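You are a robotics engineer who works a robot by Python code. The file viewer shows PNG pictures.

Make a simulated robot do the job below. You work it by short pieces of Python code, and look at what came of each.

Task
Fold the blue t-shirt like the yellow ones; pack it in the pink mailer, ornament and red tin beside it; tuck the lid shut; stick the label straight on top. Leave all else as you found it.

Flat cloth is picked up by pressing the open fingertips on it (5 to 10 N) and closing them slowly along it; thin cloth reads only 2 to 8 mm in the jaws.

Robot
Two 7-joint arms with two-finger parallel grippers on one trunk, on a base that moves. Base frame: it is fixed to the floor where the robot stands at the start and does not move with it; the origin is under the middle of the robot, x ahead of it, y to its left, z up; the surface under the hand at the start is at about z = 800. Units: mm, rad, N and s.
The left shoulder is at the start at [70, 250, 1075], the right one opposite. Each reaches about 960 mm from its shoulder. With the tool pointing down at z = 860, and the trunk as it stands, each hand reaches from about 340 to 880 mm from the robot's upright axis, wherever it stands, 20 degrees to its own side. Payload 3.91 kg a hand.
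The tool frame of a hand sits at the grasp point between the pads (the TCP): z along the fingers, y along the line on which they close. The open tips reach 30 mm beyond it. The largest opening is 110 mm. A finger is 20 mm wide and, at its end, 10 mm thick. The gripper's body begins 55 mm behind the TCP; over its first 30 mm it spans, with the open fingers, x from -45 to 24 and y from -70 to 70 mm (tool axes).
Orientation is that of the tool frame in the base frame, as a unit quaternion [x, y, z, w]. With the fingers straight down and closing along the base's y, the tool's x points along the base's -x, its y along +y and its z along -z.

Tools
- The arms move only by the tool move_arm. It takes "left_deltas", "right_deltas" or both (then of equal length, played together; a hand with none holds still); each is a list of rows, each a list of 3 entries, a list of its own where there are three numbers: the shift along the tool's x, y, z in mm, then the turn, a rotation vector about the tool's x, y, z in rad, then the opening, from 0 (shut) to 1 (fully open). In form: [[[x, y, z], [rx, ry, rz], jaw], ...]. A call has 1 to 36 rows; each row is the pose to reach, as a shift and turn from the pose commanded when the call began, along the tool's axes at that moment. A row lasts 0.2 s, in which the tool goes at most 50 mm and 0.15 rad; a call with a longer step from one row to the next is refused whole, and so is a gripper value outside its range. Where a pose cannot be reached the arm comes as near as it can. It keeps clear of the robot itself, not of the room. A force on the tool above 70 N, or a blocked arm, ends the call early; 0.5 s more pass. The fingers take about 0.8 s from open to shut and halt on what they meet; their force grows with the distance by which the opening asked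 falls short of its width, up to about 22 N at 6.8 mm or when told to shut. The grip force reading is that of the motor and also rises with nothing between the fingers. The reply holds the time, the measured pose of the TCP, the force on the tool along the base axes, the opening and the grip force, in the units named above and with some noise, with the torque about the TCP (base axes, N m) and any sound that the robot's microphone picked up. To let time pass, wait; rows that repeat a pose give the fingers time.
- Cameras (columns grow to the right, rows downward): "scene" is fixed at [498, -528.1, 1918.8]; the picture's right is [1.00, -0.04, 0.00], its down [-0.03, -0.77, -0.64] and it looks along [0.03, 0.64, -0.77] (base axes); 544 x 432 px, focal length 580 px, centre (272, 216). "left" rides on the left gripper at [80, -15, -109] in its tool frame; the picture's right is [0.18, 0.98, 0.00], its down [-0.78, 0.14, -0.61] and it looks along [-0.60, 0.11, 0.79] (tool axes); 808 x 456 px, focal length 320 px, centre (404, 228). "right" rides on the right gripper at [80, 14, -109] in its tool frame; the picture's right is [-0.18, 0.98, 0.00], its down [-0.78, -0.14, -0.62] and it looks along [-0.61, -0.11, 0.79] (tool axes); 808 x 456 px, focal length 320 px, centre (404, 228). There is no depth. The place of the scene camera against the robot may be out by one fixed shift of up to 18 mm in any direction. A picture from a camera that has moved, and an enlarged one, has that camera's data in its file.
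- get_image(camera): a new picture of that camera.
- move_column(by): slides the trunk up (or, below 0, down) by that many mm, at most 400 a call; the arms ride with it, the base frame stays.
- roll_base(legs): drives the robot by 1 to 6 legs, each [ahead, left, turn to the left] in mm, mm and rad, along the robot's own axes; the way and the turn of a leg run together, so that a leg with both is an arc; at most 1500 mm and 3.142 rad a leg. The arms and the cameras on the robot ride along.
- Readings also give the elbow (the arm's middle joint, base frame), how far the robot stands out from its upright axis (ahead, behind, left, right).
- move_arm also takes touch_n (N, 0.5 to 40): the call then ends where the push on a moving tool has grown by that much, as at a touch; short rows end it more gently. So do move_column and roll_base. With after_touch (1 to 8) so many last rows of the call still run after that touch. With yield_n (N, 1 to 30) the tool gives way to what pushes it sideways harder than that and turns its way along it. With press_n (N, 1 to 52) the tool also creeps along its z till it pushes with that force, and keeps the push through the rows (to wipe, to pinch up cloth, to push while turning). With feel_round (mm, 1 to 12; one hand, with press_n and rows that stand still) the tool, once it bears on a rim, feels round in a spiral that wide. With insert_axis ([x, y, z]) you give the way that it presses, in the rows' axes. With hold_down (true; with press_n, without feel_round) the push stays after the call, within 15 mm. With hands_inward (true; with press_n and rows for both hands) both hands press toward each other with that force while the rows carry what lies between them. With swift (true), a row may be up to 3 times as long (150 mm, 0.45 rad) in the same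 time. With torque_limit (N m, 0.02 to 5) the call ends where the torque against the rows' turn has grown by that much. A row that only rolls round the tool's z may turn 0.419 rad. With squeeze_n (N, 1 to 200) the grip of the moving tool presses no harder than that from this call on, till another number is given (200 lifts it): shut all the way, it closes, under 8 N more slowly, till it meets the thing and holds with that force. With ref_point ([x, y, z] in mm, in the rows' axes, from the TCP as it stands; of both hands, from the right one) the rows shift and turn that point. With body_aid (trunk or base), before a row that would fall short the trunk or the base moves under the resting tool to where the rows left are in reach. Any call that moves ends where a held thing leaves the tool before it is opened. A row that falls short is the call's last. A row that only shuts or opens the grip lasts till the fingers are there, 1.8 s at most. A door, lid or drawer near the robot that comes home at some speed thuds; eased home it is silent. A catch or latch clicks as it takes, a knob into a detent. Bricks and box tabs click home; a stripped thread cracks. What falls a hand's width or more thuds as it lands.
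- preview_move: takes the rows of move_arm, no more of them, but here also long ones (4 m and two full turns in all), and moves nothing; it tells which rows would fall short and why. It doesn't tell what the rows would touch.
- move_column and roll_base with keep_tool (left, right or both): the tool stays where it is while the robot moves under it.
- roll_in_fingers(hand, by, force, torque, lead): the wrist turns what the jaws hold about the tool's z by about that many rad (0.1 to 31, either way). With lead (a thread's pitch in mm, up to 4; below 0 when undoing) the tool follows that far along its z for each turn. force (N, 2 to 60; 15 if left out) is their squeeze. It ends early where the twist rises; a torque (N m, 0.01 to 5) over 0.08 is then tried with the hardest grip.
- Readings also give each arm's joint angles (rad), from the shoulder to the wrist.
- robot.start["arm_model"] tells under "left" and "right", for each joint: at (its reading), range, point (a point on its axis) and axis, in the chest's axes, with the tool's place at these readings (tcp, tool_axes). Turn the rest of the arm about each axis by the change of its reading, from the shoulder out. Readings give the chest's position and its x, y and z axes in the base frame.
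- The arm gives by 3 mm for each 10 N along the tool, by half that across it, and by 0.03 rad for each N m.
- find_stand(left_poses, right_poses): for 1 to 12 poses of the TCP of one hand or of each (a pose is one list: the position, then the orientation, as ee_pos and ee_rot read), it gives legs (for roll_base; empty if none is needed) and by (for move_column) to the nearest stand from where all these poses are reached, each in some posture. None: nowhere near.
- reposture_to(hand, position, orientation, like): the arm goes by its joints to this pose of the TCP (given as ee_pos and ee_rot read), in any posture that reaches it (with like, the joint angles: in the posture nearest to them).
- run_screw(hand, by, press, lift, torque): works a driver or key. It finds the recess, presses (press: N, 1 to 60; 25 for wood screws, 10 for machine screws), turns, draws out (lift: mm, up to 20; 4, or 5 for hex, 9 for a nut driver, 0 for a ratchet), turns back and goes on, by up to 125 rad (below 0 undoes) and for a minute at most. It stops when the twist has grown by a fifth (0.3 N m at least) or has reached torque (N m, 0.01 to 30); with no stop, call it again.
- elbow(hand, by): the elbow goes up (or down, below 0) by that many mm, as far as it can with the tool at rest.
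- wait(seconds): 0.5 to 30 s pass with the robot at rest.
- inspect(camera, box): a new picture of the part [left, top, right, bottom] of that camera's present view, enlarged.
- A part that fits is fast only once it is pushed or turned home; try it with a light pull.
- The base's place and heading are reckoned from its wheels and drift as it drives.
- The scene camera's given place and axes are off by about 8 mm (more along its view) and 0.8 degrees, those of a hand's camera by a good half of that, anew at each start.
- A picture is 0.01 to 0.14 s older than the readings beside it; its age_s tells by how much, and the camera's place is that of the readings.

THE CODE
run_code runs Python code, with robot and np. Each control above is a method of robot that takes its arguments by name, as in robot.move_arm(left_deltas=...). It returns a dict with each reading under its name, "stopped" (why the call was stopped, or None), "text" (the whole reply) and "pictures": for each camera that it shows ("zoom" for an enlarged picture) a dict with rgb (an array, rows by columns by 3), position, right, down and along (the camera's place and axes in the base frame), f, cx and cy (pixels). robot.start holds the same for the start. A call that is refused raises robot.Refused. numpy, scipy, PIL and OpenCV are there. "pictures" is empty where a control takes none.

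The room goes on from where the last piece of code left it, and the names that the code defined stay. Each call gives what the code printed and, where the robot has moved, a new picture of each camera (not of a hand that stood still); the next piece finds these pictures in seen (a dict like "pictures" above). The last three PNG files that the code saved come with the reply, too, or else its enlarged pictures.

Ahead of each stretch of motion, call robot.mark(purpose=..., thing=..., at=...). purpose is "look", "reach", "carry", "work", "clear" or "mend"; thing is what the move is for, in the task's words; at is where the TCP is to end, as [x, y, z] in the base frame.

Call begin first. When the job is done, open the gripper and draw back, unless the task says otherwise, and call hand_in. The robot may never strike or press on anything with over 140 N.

Request:
begin()

```text
The code runs in /workdir/runs/start0.
time_s: 0.0
left_ee_pos: [463.2, 347.7, 938.2]
left_ee_rot: [-0.001, 1.0, 0.004, 0.001]
left_force: [0.0, 0.0, 0.0]
left_ft_torque: [0.0, 0.0, 0.0]
left_grip_width: 110.0
left_grip_force: 0.1
left_joint angles: [1.539, 1.26, -1.356, 2.182, 1.651, -1.724, 0.929]
left_elbow: [210.9, 625.1, 1074.1]
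right_ee_pos: [489.2, -121.0, 1043.0]
right_ee_rot: [0.003, 1.0, -0.002, 0.0]
right_force: [0.0, 0.0, 0.0]
right_ft_torque: [0.0, 0.0, 0.0]
right_grip_width: 110.0
right_grip_force: 0.0
right_joint angles: [1.883, 0.654, -1.48, 1.998, -1.241, 1.716, -1.758]
right_elbow: [383.1, -478.0, 1178.1]
trunk travel left (down, up): [-510.0, 430.0]
robot x, y, heading: [1.8, -3.1, 0.001]
stands out: [530.0, 290.0, 700.0, 550.0]
chest position: [16.4, 2.1, 1076.0]
chest axes: [[0.9999, -0.0002, -0.0154], [0.0001, 1.0, -0.002], [0.0154, 0.002, 0.9999]]
at 0 s; pictures: scene, right, left
```

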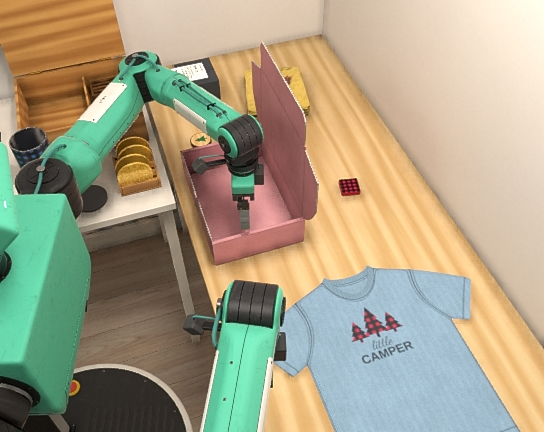

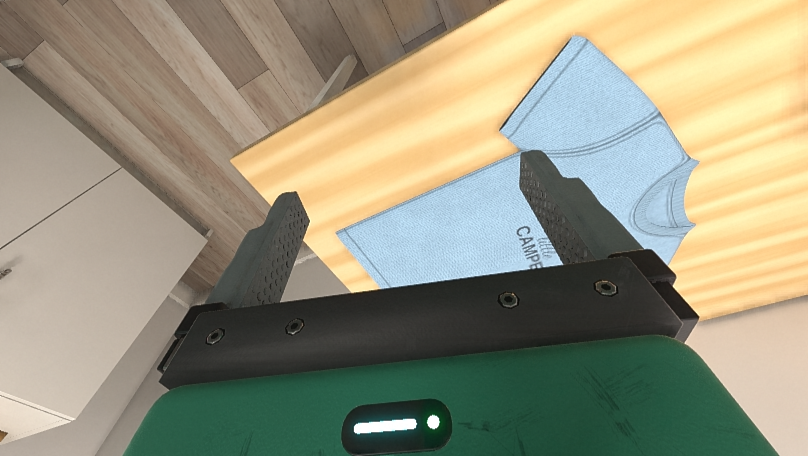

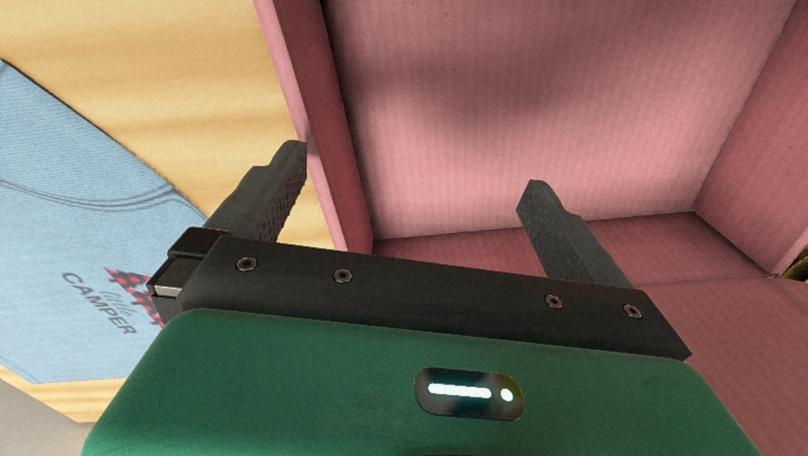

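```python
import numpy as np, cv2, os
from PIL import Image
print(robot.start.keys())
for k,v in robot.start['pictures'].items():
    print(k,{a:(b if a!='rgb' else b.shape) for a,b in v.items()})
print(robot.start['arm_model'])
r=robot.inspect(camera='scene',box=[160,30,340,170])
print(r['text'])
r=robot.inspect(camera='scene',box=[170,130,350,280])
r=robot.inspect(camera='scene',box=[260,240,544,432])
```

```text
dict_keys(['stopped', 'text', 'time_s', 'left_ee_pos', 'left_ee_rot', 'left_force', 'left_ft_torque', 'left_grip_width', 'left_grip_force', 'left_joint angles', 'left_elbow', 'right_ee_pos', 'right_ee_rot', 'right_force', 'right_ft_torque', 'right_grip_width', 'right_grip_force', 'right_joint angles', 'right_elbow', 'trunk travel left (down, up)', 'robot x, y, heading', 'stands out', 'chest position', 'chest axes', 'pictures', 'arm_model'])
scene {'position': array([ 498. , -528.1, 1918.8]), 'right': array([ 0.9991, -0.0418,  0.    ]), 'down': array([-0.032 , -0.7661, -0.642 ]), 'along': array([ 0.0268,  0.6414, -0.7667]), 'f': 579.9, 'cx': 272.0, 'cy': 216.0, 'age_s': 0.034, 'rgb': (432, 544, 3)}
right {'position': array([ 409.7, -107. , 1151.1]), 'right': array([ 0.1817,  0.9833, -0.003 ]), 'down': array([ 0.7749, -0.1413,  0.6161]), 'along': array([ 0.6054, -0.1143, -0.7877]), 'f': 319.6, 'cx': 404.0, 'cy': 228.0, 'age_s': 0.024, 'rgb': (456, 808, 3)}
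left {'position': array([ 383.7,  331.9, 1047.5]), 'right': array([-0.1808,  0.9835,  0.006 ]), 'down': array([0.7744, 0.1386, 0.6173]), 'along': array([ 0.6063,  0.1162, -0.7868]), 'f': 319.6, 'cx': 404.0, 'cy': 228.0, 'age_s': 0.024, 'rgb': (456, 808, 3)}
{'left': {'at': [1.53973, 1.25978, -1.35612, 2.18219, 1.65143, -1.72491, 0.92799], 'range': [[-1.15192, 2.96706], [-0.40143, 2.56563], [-2.56563, 2.56563], [0.03491, 2.51327], [-2.86234, 2.86234], [-2.00713, 2.00713], [-3.00197, 3.00197]], 'point': [[53.5, 172.3, -0.2], [53.5, 247.9, -0.1], [90.2, 362.1, -0.4], [194.5, 622.7, 2.7], [280.0, 541.1, 24.3], [428.1, 341.9, 65.5], [429.8, 342.5, 10.5]], 'axis': [[0.0, -1.0, -0.002], [0.0156, -0.002, 0.9999], [-0.306, -0.952, 0.0029], [0.1875, -0.0632, -0.9802], [-0.5887, 0.7916, -0.1637], [-0.7989, -0.6007, -0.0319], [-0.0317, -0.0109, 0.9994]], 'slides': [False, False, False, False, False, False, False], 'tcp': [434.1, 344.0, -124.4], 'tool_axes': [[-0.9995, -0.0016, -0.0317], [-0.002, 0.9999, 0.0108], [0.0317, 0.0109, -0.9994]]}, 'right': {'at': [1.88338, 0.65485, -1.48056, 1.99875, -1.24058, 1.71583, -1.75824], 'range': [[-1.15192, 2.96706], [-0.40143, 2.56563], [-2.56563, 2.56563], [0.03491, 2.51327], [-2.86234, 2.86234], [-2.00713, 2.00713], [-3.00197, 3.00197]], 'point': [[53.5, -176.5, -0.9], [53.5, -252.1, -1.1], [143.6, -325.3, 29.4], [364.8, -480.1, 106.3], [404.8, -369.7, 131.2], [451.2, -125.4, 169.2], [452.8, -125.3, 114.3]], 'axis': [[0.0, -1.0, -0.002], [0.3221, 0.0019, -0.9467], [0.7509, -0.6095, 0.2543], [-0.3728, -0.0734, 0.925], [0.1844, 0.9711, 0.1513], [-0.9812, 0.1909, -0.0297], [0.0305, 0.0011, -0.9995]], 'slides': [False, False, False, False, False, False, False], 'tcp': [457.0, -125.2, -20.7], 'tool_axes': [[-0.9995, 0.0047, -0.0305], [0.0046, 1.0,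 0.0012], [0.0305, 0.0011, -0.9995]]}}
3.02 times; it has an f, cx and cy of its own
at 0 s; pictures: 002_zoom.png, 003_zoom.png, 004_zoom.png
```

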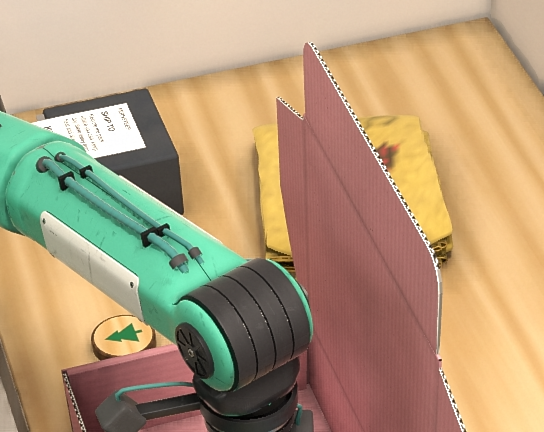

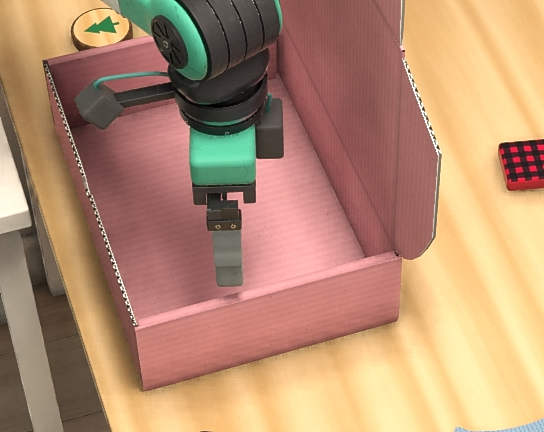

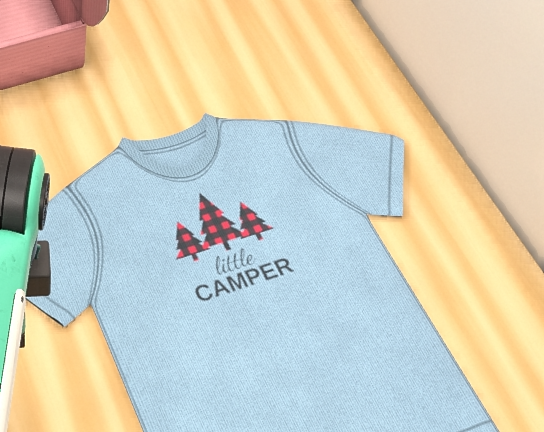

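```python
from scipy.spatial.transform import Rotation as R
def ray(p,u,v):
    d=p['along']+p['right']*(u-p['cx'])/p['f']+p['down']*(v-p['cy'])/p['f']
    return d/np.linalg.norm(d)
def bp(p,u,v,z=800.):
    d=ray(p,u,v); t=(z-p['position'][2])/d[2]
    return p['position']+t*d
def proj(p,X):
    X=np.asarray(X,float)-p['position']
    z=X@p['along']
    return np.stack([p['cx']+p['f']*(X@p['right'])/z,p['cy']+p['f']*(X@p['down'])/z],-1)
def tri(obs):
    A=np.zeros((3,3));b=np.zeros(3)
    for p,u,v in obs:
        d=ray(p,u,v);M=np.eye(3)-np.outer(d,d);A+=M;b+=M@p['position']
    X=np.linalg.solve(A,b)
    return X,[np.round(proj(p,X)-np.array([u,v]),1) for p,u,v in obs]
np.set_printoptions(precision=1,suppress=True)
S0=robot.start['pictures']
z1=robot.inspect(camera='scene',box=[235,55,325,127])['pictures']['zoom']
z2=robot.inspect(camera='scene',box=[160,50,250,122])['pictures']['zoom']
def ortho(p,x0,x1,y0,y1,z=800,s=1.0):
    # image with +x to the right, +y up
    xs=np.arange(x0,x1,1/s); ys=np.arange(y1,y0,-1/s)
    X,Y=np.meshgrid(xs,ys)
    P=np.stack([X,Y,np.full_like(X,z)],-1)
    uv=proj(p,P).astype(np.float32)
    return cv2.remap(np.ascontiguousarray(p['rgb']),uv[...,0],uv[...,1],cv2.INTER_CUBIC)
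def grid(im,x0,x1,y0,y1,s,step=100):
    im=im.copy()
    for x in range(int(np.ceil(x0/step)*step),int(x1),step):
        u=int((x-x0)*s); cv2.line(im,(u,0),(u,im.shape[0]),(0,0,255),1); cv2.putText(im,str(x),(u+2,12),0,0.4,(0,0,255),1)
    for y in range(int(np.ceil(y0/step)*step),int(y1),step):
        v=int((y1-y)*s); cv2.line(im,(0,v),(im.shape[1],v),(0,0,255),1); cv2.putText(im,str(y),(2,v-2),0,0.4,(0,0,255),1)
    return im
def save(im,name): Image.fromarray(im).save(name)
a=ortho(S0['scene'],100,1200,-400,1300,800,0.7)
save(grid(a,100,1200,-400,1300,0.7),'o.png')
save(z1['rgb'],'z1.png');save(z2['rgb'],'z2.png')
```

```text
at 0 s; pictures: o.png, z1.png, z2.png
```

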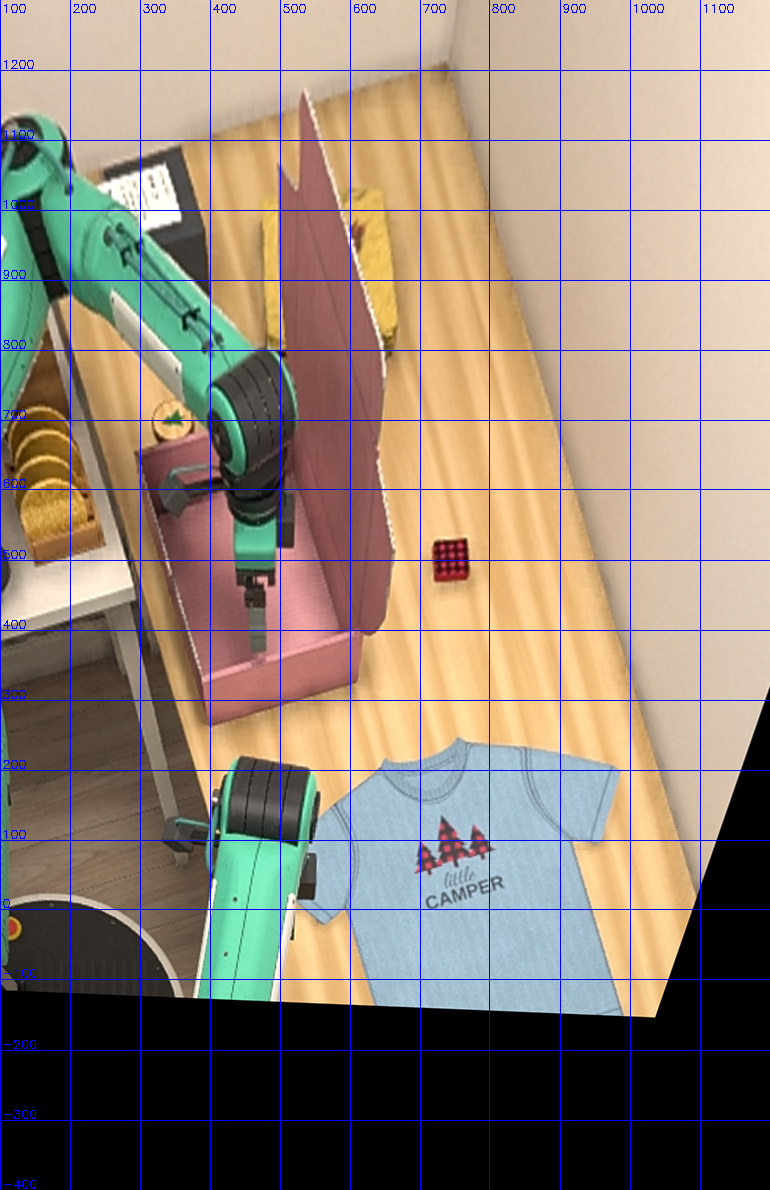

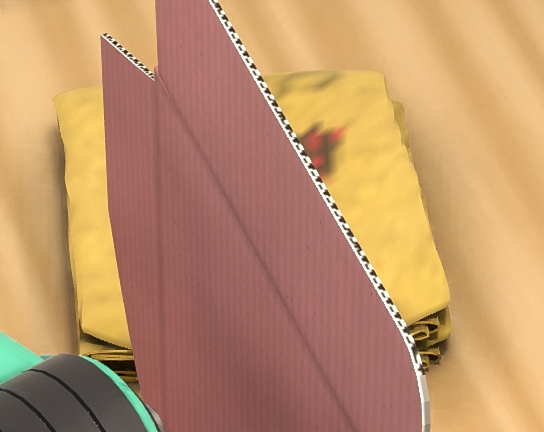

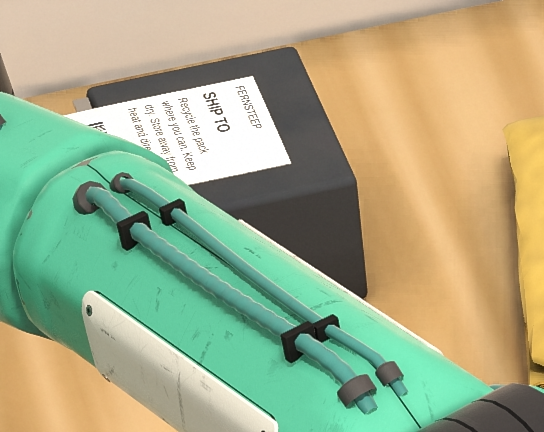

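```python
z1=robot.inspect(camera='right',box=[480,20,720,155])['pictures']['zoom']
z2=robot.inspect(camera='right',box=[300,180,480,290])['pictures']['zoom']
z3=robot.inspect(camera='right',box=[600,130,740,280])['pictures']['zoom']
```

```text
at 0 s; pictures: 007_zoom.png, 008_zoom.png, 009_zoom.png
```

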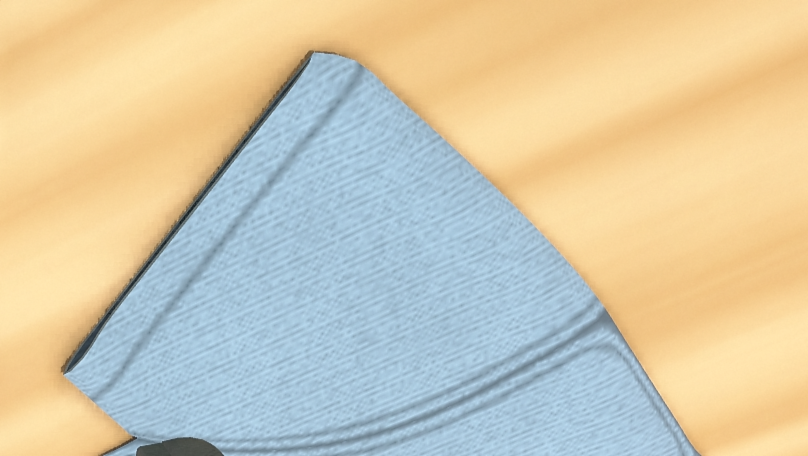

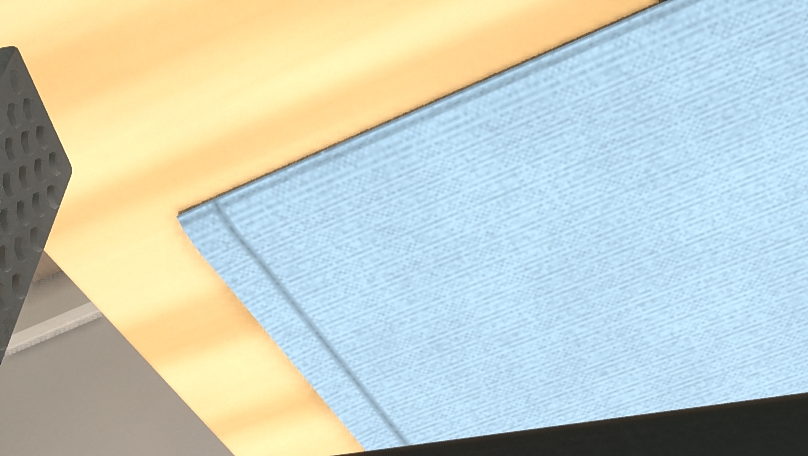

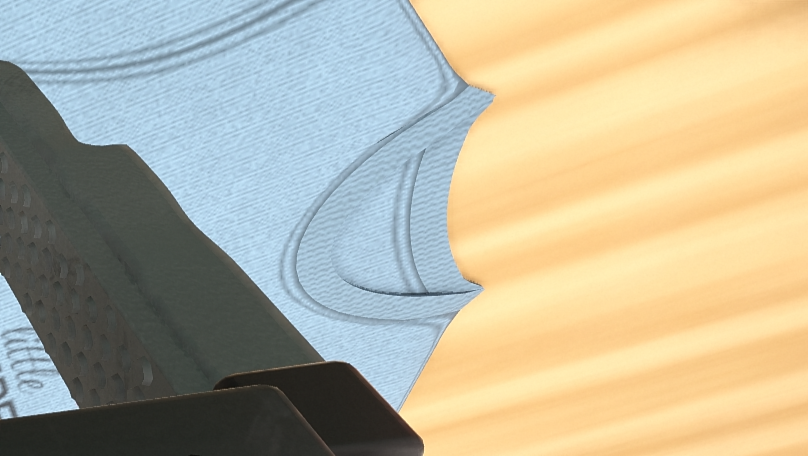

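```python
z1=robot.inspect(camera='scene',box=[170,30,420,275])['pictures']['zoom']
z2=robot.inspect(camera='scene',box=[270,140,370,250])['pictures']['zoom']
z3=robot.inspect(camera='scene',box=[0,0,220,260])['pictures']['zoom']
```

```text
at 0 s; pictures: 010_zoom.png, 011_zoom.png, 012_zoom.png
```

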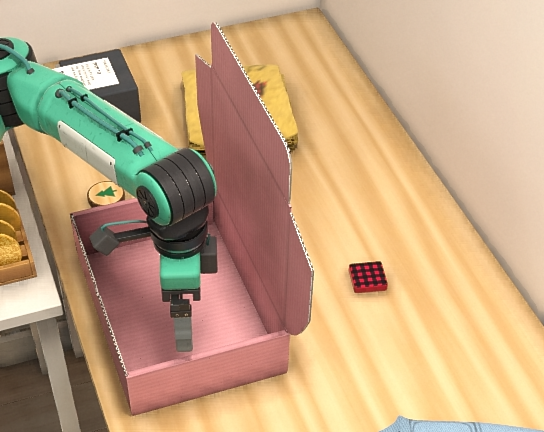

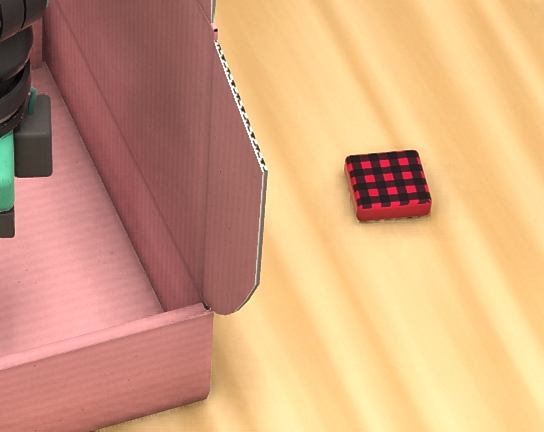

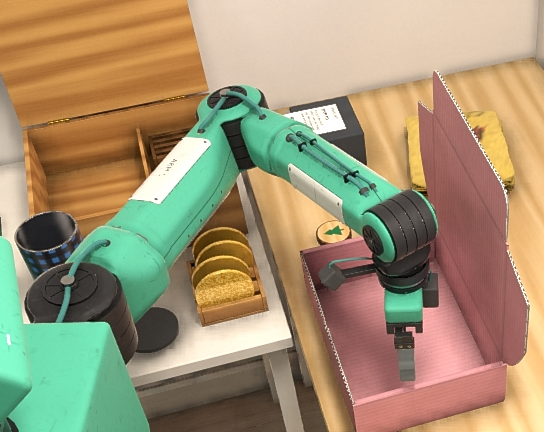

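```python
sc,rc,lc=S0['scene'],S0['right'],S0['left']
print('collar near',tri([(sc,324,279),(rc,698,160)]))
print('collar far',tri([(sc,368,266),(rc,696,225)]))
print('sleeve near low',tri([(sc,293,377),(rc,500,130)]))
for n,(u,v) in dict(tc=(231,160),te=(505,0),hem=(337,232),hem2=(388,288),sl1=(500,130),sl2=(575,35),sh=(660,112),c1=(698,160),c2=(696,225),pit=(521,151),back1=(702,320),back2=(807,296),end2=(355,292)).items():
    print(n,bp(rc,u,v))
for n,(u,v) in dict(c1=(324,279),c2=(368,266),slf1=(470,278),slf2=(469,319),pitf=(451,318),side=(520,431),shf=(409,269),sln=(293,377),pitn=(307,365),siden=(333,431),tb1=(321,35),tb2=(543,385),tf1=(214,309),tf2=(160,145)).items():
    print('sc',n,bp(sc,u,v))
a=ortho(rc,300,1200,-500,400,800,0.8)
save(grid(a,300,1200,-500,400,0.8),'o1.png')
a=ortho(sc,300,1200,-500,400,800,0.8)
save(grid(a,300,1200,-500,400,0.8),'o2.png')
a=ortho(lc,300,1200,-200,700,800,0.8)
save(grid(a,300,1200,-200,700,0.8),'o3.png')
```

```text
collar near (array([651.7, 222. , 784. ]), [array([0.3, 0.7]), array([ 1.9, -0.3])])
collar far (array([759. , 253.1, 787.3]), [array([0.1, 0.4]), array([ 0.9, -0.1])])
sleeve near low (array([561. , -25.7, 803.6]), [array([-0.4,  0.8]), array([1.4, 0.7])])
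tc [ 540.7 -343.   800. ]
te [441.1 -22.  800. ]
hem [ 669.6 -252.2  800. ]
hem2 [ 797.3 -206.3  800. ]
sl1 [561.4 -26.4 800. ]
sl2 [480.6  43.3 800. ]
sh [572.4 144.  800. ]
c1 [641.2 205.5 800. ]
c2 [746.7 239.3 800. ]
pit [591.5  -2.2 800. ]
back1 [981.1 329.3 800. ]
back2 [941.  475.4 800. ]
end2 [ 797.2 -262.1  800. ]
sc c1 [649.  213.5 800. ]
sc c2 [755.8 245.5 800. ]
sc slf1 [986.2 202.1 800. ]
sc slf2 [956.   95.8 800. ]
sc pitf [917.2  99.9 800. ]
sc side [ 990.4 -150.1  800. ]
sc shf [850.3 233.  800. ]
sc sln [562.  -22.3 800. ]
sc pitn [592.7   2.7 800. ]
sc siden [ 631.7 -135.1  800. ]
sc tb1 [ 737.5 1204.4  800. ]
sc tb2 [1066.2  -60.5  800. ]
sc tf1 [397.3 144.4 800. ]
sc tf2 [234.2 680.4 800. ]
at 0 s; pictures: o1.png, o2.png, o3.png
```

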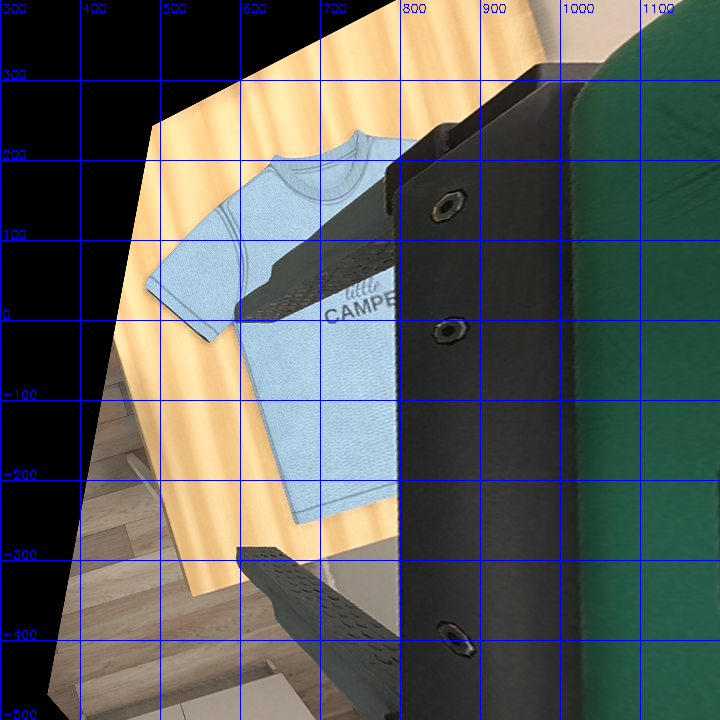

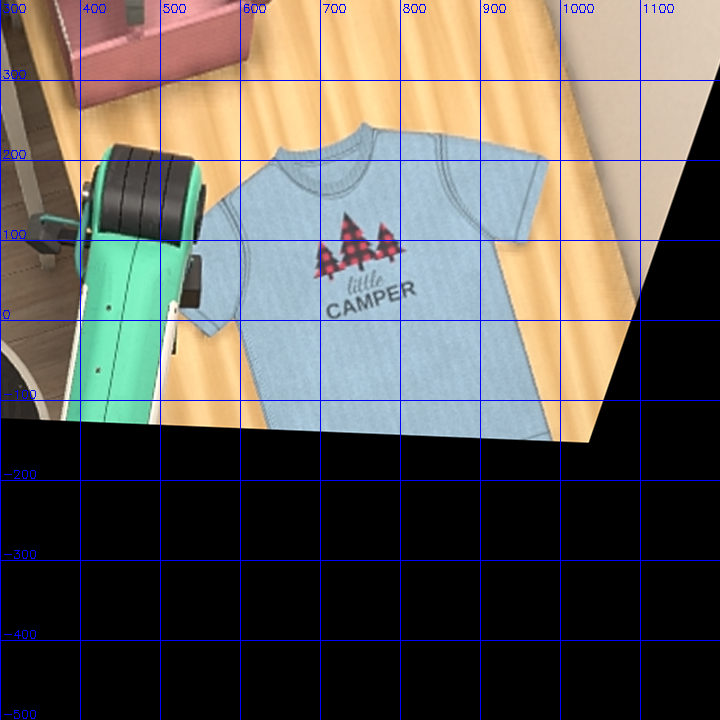

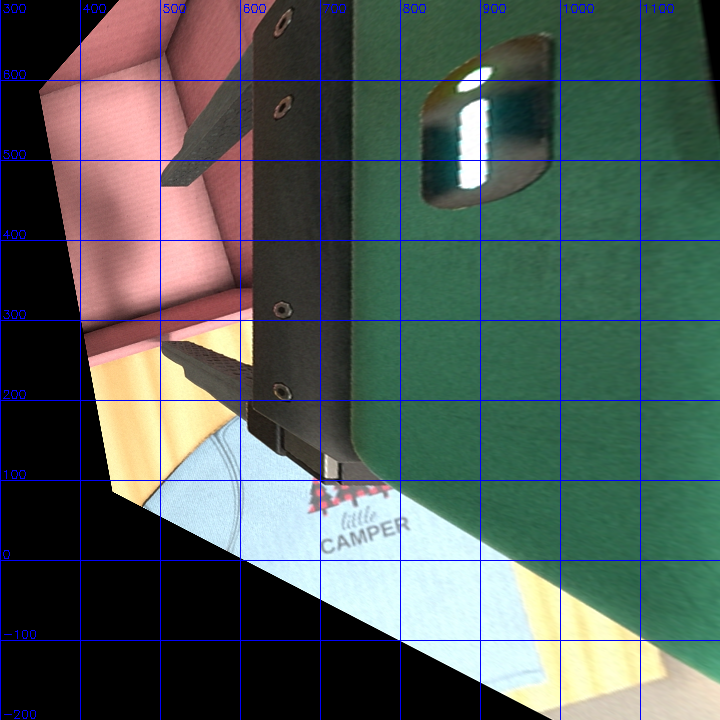

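```python
TH=np.radians(16.7)
U=np.array([np.cos(TH),np.sin(TH),0]);V=np.array([-np.sin(TH),np.cos(TH),0]);Z=np.array([0,0,1.])
TM=np.stack([U,V,Z],1)
def T(X): return np.asarray(X,float)@TM      # base -> table
def B(X): return np.asarray(X,float)@TM.T    # table -> base
def orthoT(p,u0,u1,v0,v1,z=800,s=1.0,step=50,lines=True):
    # seen from robot: +u up, +v left
    us=np.arange(u1,u0,-1/s); vs=np.arange(v1,v0,-1/s)
    VV,UU=np.meshgrid(vs,us)
    P=B(np.stack([UU,VV,np.full_like(UU,z)],-1))
    uv=proj(p,P).astype(np.float32)
    bad=((P-p['position'])@p['along'])<10
    uv[bad]=-100
    im=cv2.remap(np.ascontiguousarray(p['rgb']),uv[...,0]-0.5,uv[...,1]-0.5,cv2.INTER_CUBIC)
    ov=im.copy()
    for u in range(int(np.ceil(u0/step)*step),int(u1),step):
        r=int(round((u1-u)*s))
        if lines: cv2.line(ov,(0,r),(im.shape[1],r),(0,0,255),1)
    for v in range(int(np.ceil(v0/step)*step),int(v1),step):
        c=int(round((v1-v)*s))
        if lines: cv2.line(ov,(c,0),(c,im.shape[0]),(0,0,255),1)
    im=cv2.addWeighted(im,0.7,ov,0.3,0)
    for u in range(int(np.ceil(u0/step)*step),int(u1),step):
        cv2.putText(im,str(u),(2,int((u1-u)*s)-2),0,0.4,(0,0,160),1)
    for v in range(int(np.ceil(v0/step)*step),int(v1),step):
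        cv2.putText(im,str(v),(int((v1-v)*s)+2,12),0,0.4,(0,0,160),1)
    return im
print('cab',T(bp(rc,208,237,0)),T(bp(rc,5,68,0)),T(bp(rc,208,237,80)),T(bp(rc,180,282,0)))
print('table leg',T(bp(rc,350,58,0)))
print('white leg',T(bp(sc,195,340,0)),'white corner',T(bp(sc,175,205,750)),T(bp(sc,80,226,750)))
print('base rim',T(bp(sc,190,428,250)),T(bp(sc,110,365,250)),T(bp(sc,190,428,150)),T(bp(sc,110,365,150)))
zy=robot.inspect(camera='scene',box=[235,55,325,127])['pictures']['zoom']
for h in (830,840):
    print(h,[T(bp(zy,u,v,h)) for u,v in [(54,95),(384,71),(450,303),(82,335)]])
print('bottom',[T(bp(zy,u,v,800)) for u,v in [(447,362),(80,380)]])
zb=robot.inspect(camera='scene',box=[170,130,350,280])['pictures']['zoom']
print('box bottom',T(bp(zb,143,390)),T(bp(zb,399,320)))
for h in (870,880):
    print(h,[T(bp(zb,u,v,h)) for u,v in [(135,327),(401,259),(44,62)]])
print('left cam floor corners',T(bp(lc,374,239,803)),T(bp(lc,694,211,803)))
save(orthoT(sc,400,1100,-500,200,803,1.1),'o1.png')
save(orthoT(rc,400,1100,-500,200,803,1.1),'o2.png')
save(orthoT(lc,400,1100,-500,600,803,0.8),'o3.png')
```

```text
cab [  791.2 -1477.      0. ] [  -32.7 -1500.3     0. ] [  761.3 -1389.7    80. ] [  945.3 -1854.3     0. ]
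table leg [ 461.5 -471.4    0. ]
white leg [390.8 402.1   0. ] white corner [413.  396.9 750. ] [164.1 406.7 750. ]
base rim [299.7  -2.3 250. ] [113.1 267.9 250. ] [298.2  36.4 150. ] [100.4 322.9 150. ]
830 [array([732.4, 795.7, 830. ]), array([900.7, 759.2, 830. ]), array([864.5, 573.5, 830. ]), array([688.4, 609.2, 830. ])]
840 [array([728.6, 782.4, 840. ]), array([895.4, 746.3, 840. ]), array([859.6, 562.3, 840. ]), array([685.1, 597.6, 840. ])]
bottom [array([861.5, 565.8, 800. ]), array([687.3, 612. , 800. ])]
box bottom [456.1 136.9 800. ] [679.3 135.7 800. ]
870 [array([458.1, 148.1, 870. ]), array([681.2, 144.4, 870. ]), array([459.9, 465.2, 870. ])]
880 [array([456.8, 140.5, 880. ]), array([677.8, 136.9, 880. ]), array([458.6, 454.6, 880. ])]
left cam floor corners [664.2 156.8 803. ] [664.6 461.  803. ]
at 0 s; pictures: o1.png, o2.png, o3.png
```

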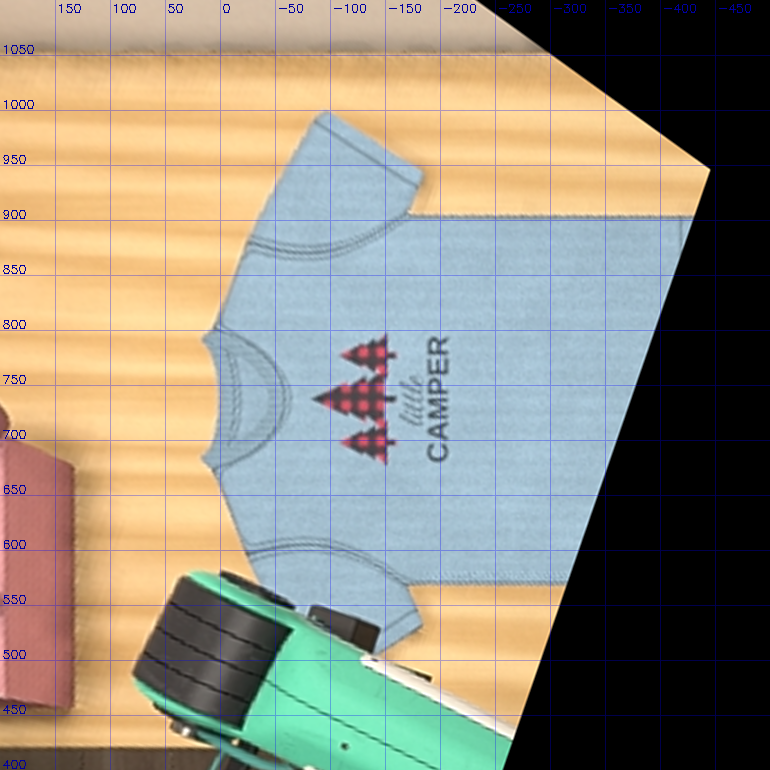

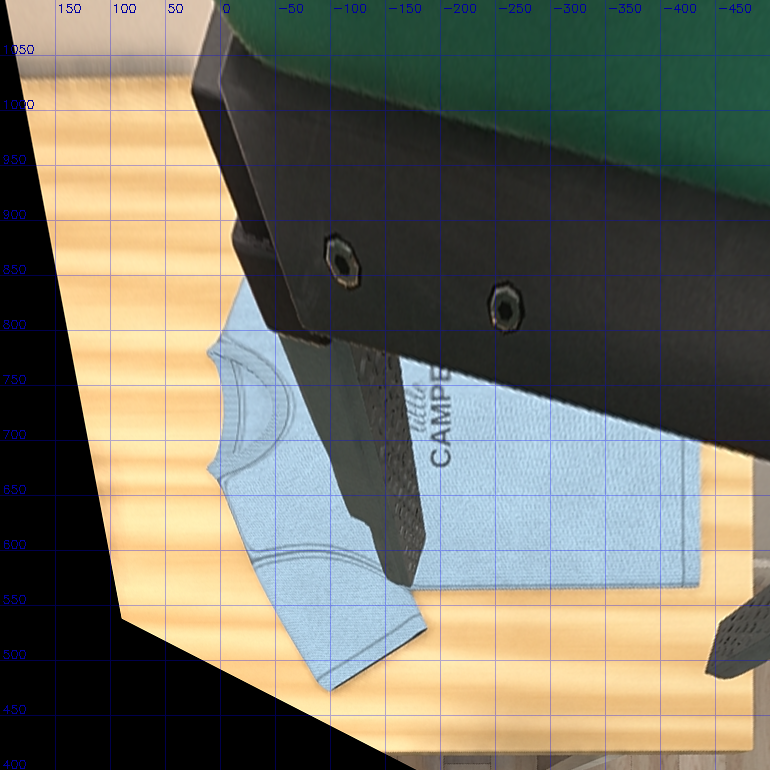

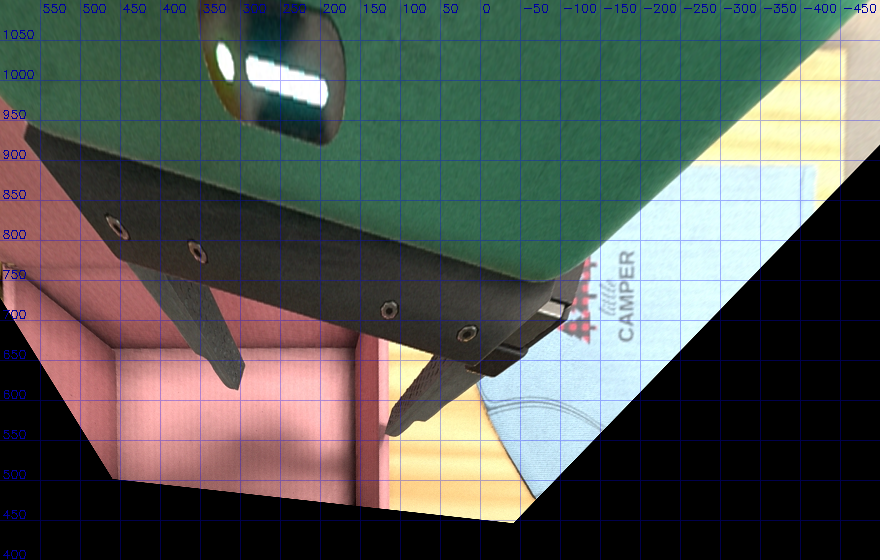

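```python
ims=[robot.inspect(camera='scene',box=[235,55,325,127])['pictures']['zoom'] for i in range(4)]
zy=dict(ims[0]); zy['rgb']=np.mean([i['rgb'] for i in ims],0).astype(np.uint8)
save(orthoT(zy,660,940,520,840,832,3,step=20),'o1.png')
z2=robot.inspect(camera='scene',box=[285,90,321,120])['pictures']['zoom']
z3=robot.inspect(camera='scene',box=[240,95,276,125])['pictures']['zoom']
save(z2['rgb'],'z2.png');save(z3['rgb'],'z3.png')
```

```text
at 0 s; pictures: o1.png, z2.png, z3.png
```

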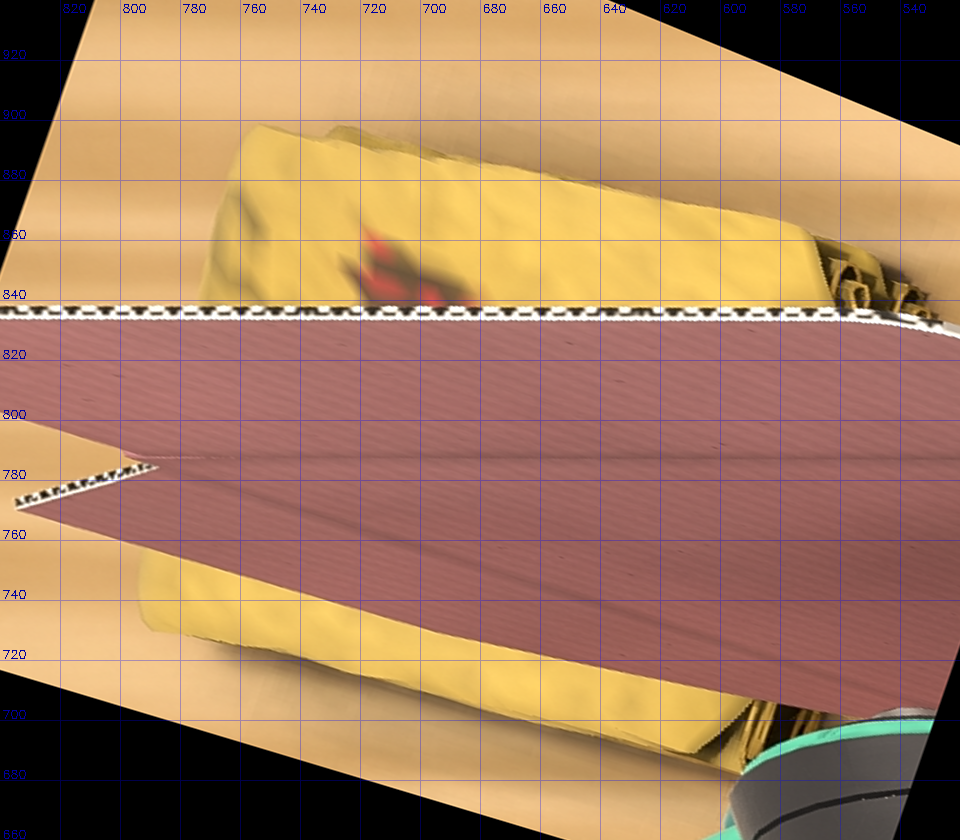

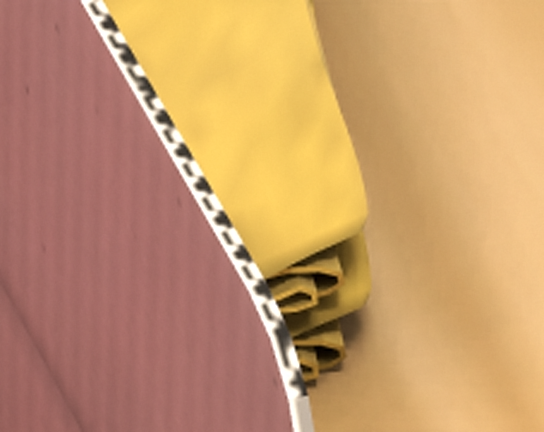

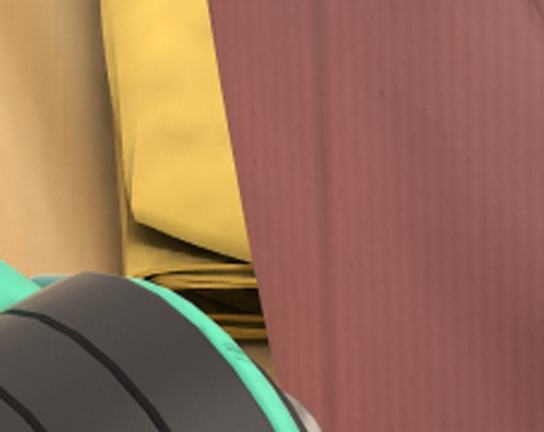

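```python
def bpv(p,u,v,vv):
    d=T(ray(p,u,v)); o=T(p['position']); t=(vv-o[1])/d[1]; return o+t*d
def bpu(p,u,v,uu):
    d=T(ray(p,u,v)); o=T(p['position']); t=(uu-o[0])/d[0]; return o+t*d
def bplane(p,u,v,P0,n):
    d=T(ray(p,u,v)); o=T(p['position']); t=((np.array(P0)-o)@n)/(d@n); return o+t*d
zl=robot.inspect(camera='scene',box=[170,30,420,275])['pictures']['zoom']
print('hinge R',bpv(zl,288,334,140),'lid top R',bpv(zl,291,206,143),'lid top L',bpv(zl,212,68,452))
a=bpv(zl,288,334,140);b=bpv(zl,291,206,143)
d=(b-a);d[1]=0;d/=np.linalg.norm(d);print('tilt deg',np.degrees(np.arctan2(d[0],d[2])),np.linalg.norm(b-a))
n=np.array([d[2],0,-d[0]])
for nm,(u,v) in dict(f1=(309,320),f2=(312,270),f3=(291,208),t1=(290,152),t2=(215,22),l1=(196,55)).items():
    print(nm,bplane(zl,u,v,a,n))
ZL=robot.inspect(camera='scene',box=[230,30,350,250])['pictures']['zoom']
# arm model
AM=robot.start['arm_model']
def fk(hand,q,chest_p,chest_ax):
    m=AM[hand];Rm=np.eye(3);t=np.zeros(3);pts=[]
    for i in range(7):
        p=np.array(m['point'][i]);ax=np.array(m['axis'][i]);ax=ax/np.linalg.norm(ax)
        pts.append(Rm@p+t)
        Ri=R.from_rotvec(ax*(q[i]-m['at'][i])).as_matrix()
        t=t+Rm@(p-Ri@p);Rm=Rm@Ri
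    tcp=Rm@np.array(m['tcp'])+t;ax=Rm@np.array(m['tool_axes']).T
    C=np.array(chest_ax).T
    return np.array([C@p+chest_p for p in pts]),C@tcp+chest_p,C@ax
st=robot.start
print(fk('left',st['left_joint angles'],np.array(st['chest position']),st['chest axes']))
r=robot.preview_move(left_deltas=[[[0,0,-100],[0,0,0],1]])
print(r)
```

```text
hinge R [677.4 140.  878.5] lid top R [ 671.8  143.  1108. ] lid top L [ 678.6  452.  1085.3]
tilt deg -1.3941358381575824 229.6021483444896
f1 [674.9  75.3 979.8]
f2 [ 672.8   74.7 1069.1]
f3 [ 671.9  142.8 1105. ]
t1 [ 670.   150.6 1182.6]
t2 [ 670.   409.6 1184.9]
l1 [ 672.7  505.5 1071.9]
(array([[  69.9,  174.4, 1074.6],
       [  69.9,  250. , 1074.6],
       [ 106.6,  364.2, 1073.5],
       [ 210.9,  624.8, 1074.4],
       [ 296.8,  543.3, 1094.8],
       [ 445.6,  344.2, 1134. ],
       [ 446.4,  344.6, 1079. ]]), array([448.7, 345.8, 944. ]), array([[-1., -0.,  0.],
       [-0.,  1.,  0.],
       [-0.,  0., -1.]]))
{'stopped': None, 'text': 'every row is in reach', 'every row is in reach': '', 'pictures': {}}
at 0 s; pictures: scene, 021_zoom.png, 022_zoom.png
```

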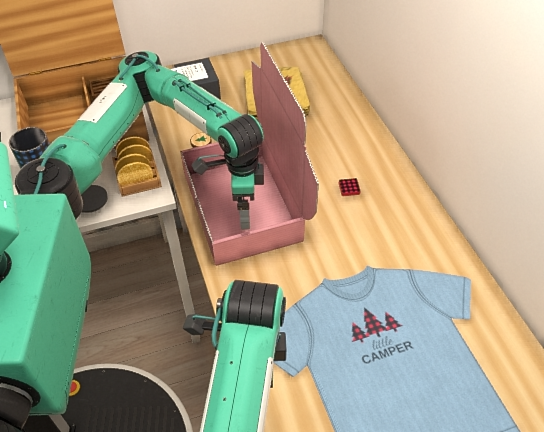

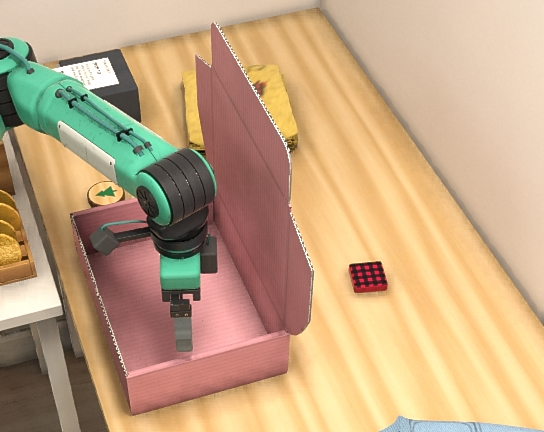

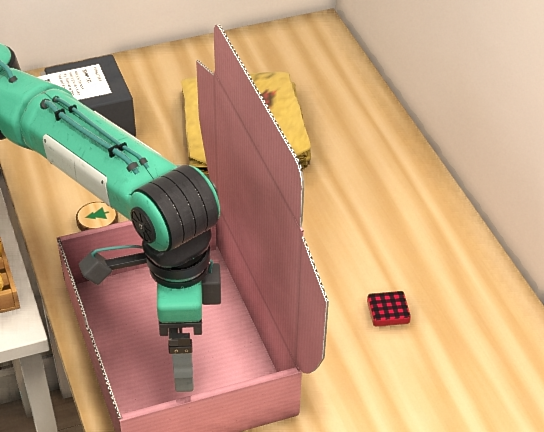

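```python
from scipy.interpolate import PchipInterpolator
from scipy.optimize import least_squares
LAST=robot.start
CMD={}
def meas(h,r=None):
    r=r or LAST
    return np.array(r[h+'_ee_pos'],float),R.from_quat(r[h+'_ee_rot']).as_matrix()
for h in ('left','right'): CMD[h]=meas(h)
JAW={'left':1.0,'right':1.0}
R0=np.array([[-1,0,0],[0,1,0],[0,0,-1.]])
def ori(yaw=0,fwd=0,left=0):
    """tool axes in base. yaw about vertical from (camera toward robot); fwd: fingers point to +u; left: fingers point to +v (deg)"""
    M=R.from_rotvec([np.radians(left),0,0]).as_matrix()@R.from_rotvec([0,-np.radians(fwd),0]).as_matrix()@R.from_rotvec([0,0,np.radians(yaw)]).as_matrix()@R0
    return TM@M
def tip2tcp(tip,Rm,d=30): return np.array(tip,float)-d*T(Rm[:,2])
def show(r):
    print('t',r.get('time_s'),'stopped:',r['stopped'])
    for h in ('left','right'):
        p,Rm=meas(h,r)
        print(' ',h,'tcp',T(p),'tip',T(p+30*Rm[:,2]),'z',np.round(T(Rm[:,2])*100),'x',np.round(T(Rm[:,0])*100),'F',T(r[h+'_force']),'w',r[h+'_grip_width'],'gf',r[h+'_grip_force'],'elb',T(r[h+'_elbow']))
    known=('time_s','left_','right_','trunk','robot x','stands','chest')
    ex=[l for l in r['text'].split('\n') if not l.startswith(known)]
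    if ex: print('  ',ex)
def dense(h,wps,s):
    """wps: list of (pos_table,R,jaw) after the present pose; s knots"""
    p0,Rc=CMD[h]
    P=np.array([T(p0)]+[w[0] for w in wps],float)
    Rs=[Rc]+[w[1] for w in wps]
    J=np.array([JAW[h]]+[w[2] for w in wps],float)
    Q=[R.from_matrix(x).as_quat() for x in Rs]
    for i in range(1,len(Q)):
        if Q[i]@Q[i-1]<0: Q[i]=-Q[i]
    fp,fq,fj=PchipInterpolator(s,P),PchipInterpolator(s,np.array(Q)),PchipInterpolator(s,J)
    return lambda t:(fp(t),R.from_quat(fq(t)),fj(t))
def plan(left=None,right=None,v=40,w=0.13,ease=True,nmin=1):
    H={k:x for k,x in (('left',left),('right',right)) if x}
    n=len(next(iter(H.values())))
    seg=np.zeros(n)
    for h,wps in H.items():
        p,Rm=T(CMD[h][0]),CMD[h][1]
        for i,wp in enumerate(wps):
            seg[i]=max(seg[i],np.linalg.norm(np.array(wp[0])-p)/v,R.from_matrix(Rm.T@wp[1]).magnitude()/w,0.05)
            p,Rm=np.array(wp[0],float),wp[1]
    s=np.r_[0,np.cumsum(seg)]
    F={h:dense(h,wps,s) for h,wps in H.items()}
    tt=np.linspace(0,s[-1],800);m=np.full(799,1e-6)
    for h in H:
        P,Rr,J=F[h](tt)
        m=np.maximum(m,np.maximum(np.linalg.norm(np.diff(P,axis=0),axis=1)/v,(Rr[:-1].inv()*Rr[1:]).magnitude()/w))
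    c=np.r_[0,np.cumsum(m)];L=c[-1]
    N=max(nmin,int(np.ceil(L+(2 if ease and L>1 else 0))))
    sp=np.ones(N)
    if ease and N>=3:
        for k,f in enumerate((0.35,0.7)):
            if k<N/2: sp[k]=min(sp[k],f);sp[N-1-k]=min(sp[N-1-k],f)
    t=np.interp(np.cumsum(sp)/sp.sum()*L,c,tt);t[-1]=s[-1]
    out={}
    for h in H:
        P,Rr,J=F[h](t);out[h]=[(P[i],Rr[i].as_matrix(),float(np.clip(J[i],0,1))) for i in range(N)]
    return out
def deltas(rows):
    kw={}
    for h,rs in rows.items():
        p0,Rc=CMD[h]
        kw[h+'_deltas']=[[[float(x) for x in Rc.T@(B(p)-p0)],[float(x) for x in R.from_matrix(Rc.T@Rm).as_rotvec()],float(j)] for p,Rm,j in rs]
    return kw
def prev(rows):
    n=len(next(iter(rows.values())))
    idx=np.unique(np.linspace(0,n-1,min(n,36)).round().astype(int))
    r=robot.preview_move(**deltas({h:[x[i] for i in idx] for h,x in rows.items()}))
    print('preview',n,'rows:',r['text']);return r['text'].strip()=='every row is in reach'
def run(rows,quiet=False,**kw):
    global LAST
    n=len(next(iter(rows.values())))
    for a in range(0,n,36):
        part={h:x[a:a+36] for h,x in rows.items()}
        r=robot.move_arm(**deltas(part),**kw);LAST=r
        for h,x in part.items():
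            p,Rm,j=x[-1];pm,Rmm=meas(h);JAW[h]=j
            e=np.linalg.norm(pm-B(p));er=R.from_matrix(Rmm.T@Rm).magnitude()
            if r['stopped'] or 'press_n' in kw or 'yield_n' in kw or e>6 or er>0.04:
                CMD[h]=(pm,Rm if er<0.03 and 'yield_n' not in kw else Rmm)
                if not quiet: print('  resync',h,round(e,1),round(er,3))
            else: CMD[h]=(B(p),Rm)
        if r['stopped']: break
    if not quiet: show(r)
    return r
def sync(r):
    global LAST
    LAST=r
    for h in ('left','right'): CMD[h]=meas(h)
    show(r);print('  base',T([r['robot x, y, heading'][0],r['robot x, y, heading'][1],0]),np.degrees(r['robot x, y, heading'][2]-TH),'chest z',r['chest position'][2])
def leg_to(u,v,hd=0):
    x,y,a=LAST['robot x, y, heading'];tgt=B([u,v,0]);d=R.from_rotvec([0,0,-a]).as_matrix()@(tgt-np.array([x,y,0]))
    th=TH+np.radians(hd)-a
    if abs(th)>1e-4:
        M=np.array([[np.sin(th),-(1-np.cos(th))],[1-np.cos(th),np.sin(th)]])/th;d=np.linalg.solve(M,d[:2])
    return [float(d[0]),float(d[1]),float(th)]
def chest_at(u,v,hd=0,z=1076):
    Rz=R.from_rotvec([0,0,TH+np.radians(hd)]).as_matrix()
    return B([u,v,0])+Rz@np.array([15,5,z]),(Rz@np.array(robot.start['chest axes']).T).T
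def ik(h,pos,Rm,ch,q0=None,elz=None):
    q0=np.array(q0 if q0 is not None else LAST[h+'_joint angles']);rg=np.array(AM[h]['range'])
    def f(q):
        pts,tcp,ax=fk(h,q,*ch)
        tcp=tcp+ax@np.array([-15,2,5.5])
        e=[tcp-B(pos),200*R.from_matrix(ax.T@Rm).as_rotvec(),0.5*(q-q0)]
        if elz is not None: e.append([0.1*(pts[3][2]-elz)])
        return np.concatenate(e)
    s=least_squares(f,np.clip(q0,rg[:,0]+1e-3,rg[:,1]-1e-3),bounds=(rg[:,0],rg[:,1]))
    pts,tcp,ax=fk(h,s.x,*ch)
    return s.x,np.linalg.norm(f(s.x)[:6]),T(pts)
def ikpath(h,poses,ch,elz=None):
    q=None
    for pos,Rm in poses:
        q,e,pts=ik(h,pos,Rm,ch,q,elz)
        print(h,np.array(pos),'err %.1f'%e,'q',np.round(q,2).tolist(),'elb',pts[3],'wr',pts[5])
ch=chest_at(40,-320)
for yaw in (90,-90):
    print('yaw',yaw)
    ikpath('left',[((600,0,1000),ori(yaw/2)),((819,-28,832),ori(yaw)),((810,-45,1200),ori(yaw,25)),((450,-45,840),ori(yaw,30))],ch,1130)
    ikpath('right',[((600,-412,1000),ori(yaw/2)),((819,-412,832),ori(yaw)),((810,-430,1200),ori(yaw,25)),((450,-430,840),ori(yaw,30))],ch,1130)
```

```text
yaw 90
left [ 600    0 1000] err 0.0 q [1.8, 0.98, -1.55, 1.84, 1.75, -1.74, 1.66] elb [ 341.3  254.  1129.9] wr [ 590.9  -12.1 1195.5]
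left [819 -28 832] err 0.0 q [1.75, 0.38, -2.2, 0.88, 2.08, -1.26, 1.93] elb [ 482.    66.4 1129.7] wr [ 821.1  -43.  1027.5]
left [ 810  -45 1200] err 0.0 q [1.68, 0.37, -0.77, 1.02, 0.92, -1.93, 1.98] elb [ 482.7   64.  1130.6] wr [ 729.2  -60.  1378.1]
left [450 -45 840] err 19.2 q [1.57, 1.18, -1.82, 2.51, 0.91, -1.34, 3.0] elb [ 279.2  295.1 1069.8] wr [ 378.9  -57.3 1013.2]
right [ 600 -412 1000] err 0.0 q [1.72, 0.56, -1.45, 1.78, -1.4, 1.74, -2.69] elb [ 453.9 -762.1 1130. ] wr [ 590.8 -424.1 1195.5]
right [ 819 -412  832] err 128.2 q [2.01, 0.15, -2.57, 1.5, -1.68, 0.55, -3.0] elb [ 476.  -614.4 1226.6] wr [ 674.8 -423.4  979.1]
right [ 810 -430 1200] err 131.7 q [2.57, 0.2, -2.57, 1.61, -1.64, 0.58, -3.0] elb [ 335.4 -634.3 1397.8] wr [ 620.2 -437.2 1266.3]
right [ 450 -430  840] err 0.0 q [1.76, 0.62, -2.01, 2.5, -2.25, 1.44, -2.72] elb [ 440.  -784.9 1130.2] wr [ 354.  -445.1 1010.3]
yaw -90
left [ 600    0 1000] err 0.0 q [1.82, 1.02, -1.57, 1.84, 1.75, -1.74, 0.04] elb [ 326.9  264.  1129.9] wr [ 588.     9.2 1195.5]
left [819 -28 832] err 0.0 q [1.75, 0.43, -2.2, 0.89, 2.07, -1.27, -1.24] elb [ 474.6   85.6 1129.7] wr [ 817.   -13.  1027.5]
left [ 810  -45 1200] err 0.0 q [1.69, 0.43, -0.8, 1.04, 0.97, -1.92, -1.19] elb [ 473.9   86.9 1130.6] wr [ 725.6  -29.9 1376.3]
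left [450 -45 840] err 19.2 q [2.03, 1.22, -2.34, 2.51, 0.9, -1.13, -0.13] elb [ 250.2  303.4 1129.5] wr [ 374.9  -24.5 1009.8]
right [ 600 -412 1000] err 0.0 q [1.72, 0.51, -1.44, 1.76, -1.4, 1.74, -1.08] elb [ 462.9 -745.2 1130. ] wr [ 588.  -402.8 1195.5]
right [ 819 -412  832] err 0.0 q [1.74, 0.04, -2.27, 0.76, -0.93, 1.26, -1.02] elb [ 505.2 -568.9 1129.6] wr [ 817.1 -397.  1027.5]
right [ 810 -430 1200] err 0.0 q [1.67, 0.07, -0.69, 0.95, -2.4, 1.97, -1.03] elb [ 504.7 -582.8 1130.8] wr [ 725.6 -415.  1376.3]
right [ 450 -430  840] err 0.0 q [1.75, 0.51, -1.99, 2.47, -2.22, 1.47, 0.49] elb [ 462.2 -746.6 1129.8] wr [ 350.6 -414.9 1008.4]
at 0 s; pictures: none, as the robot has not moved
```

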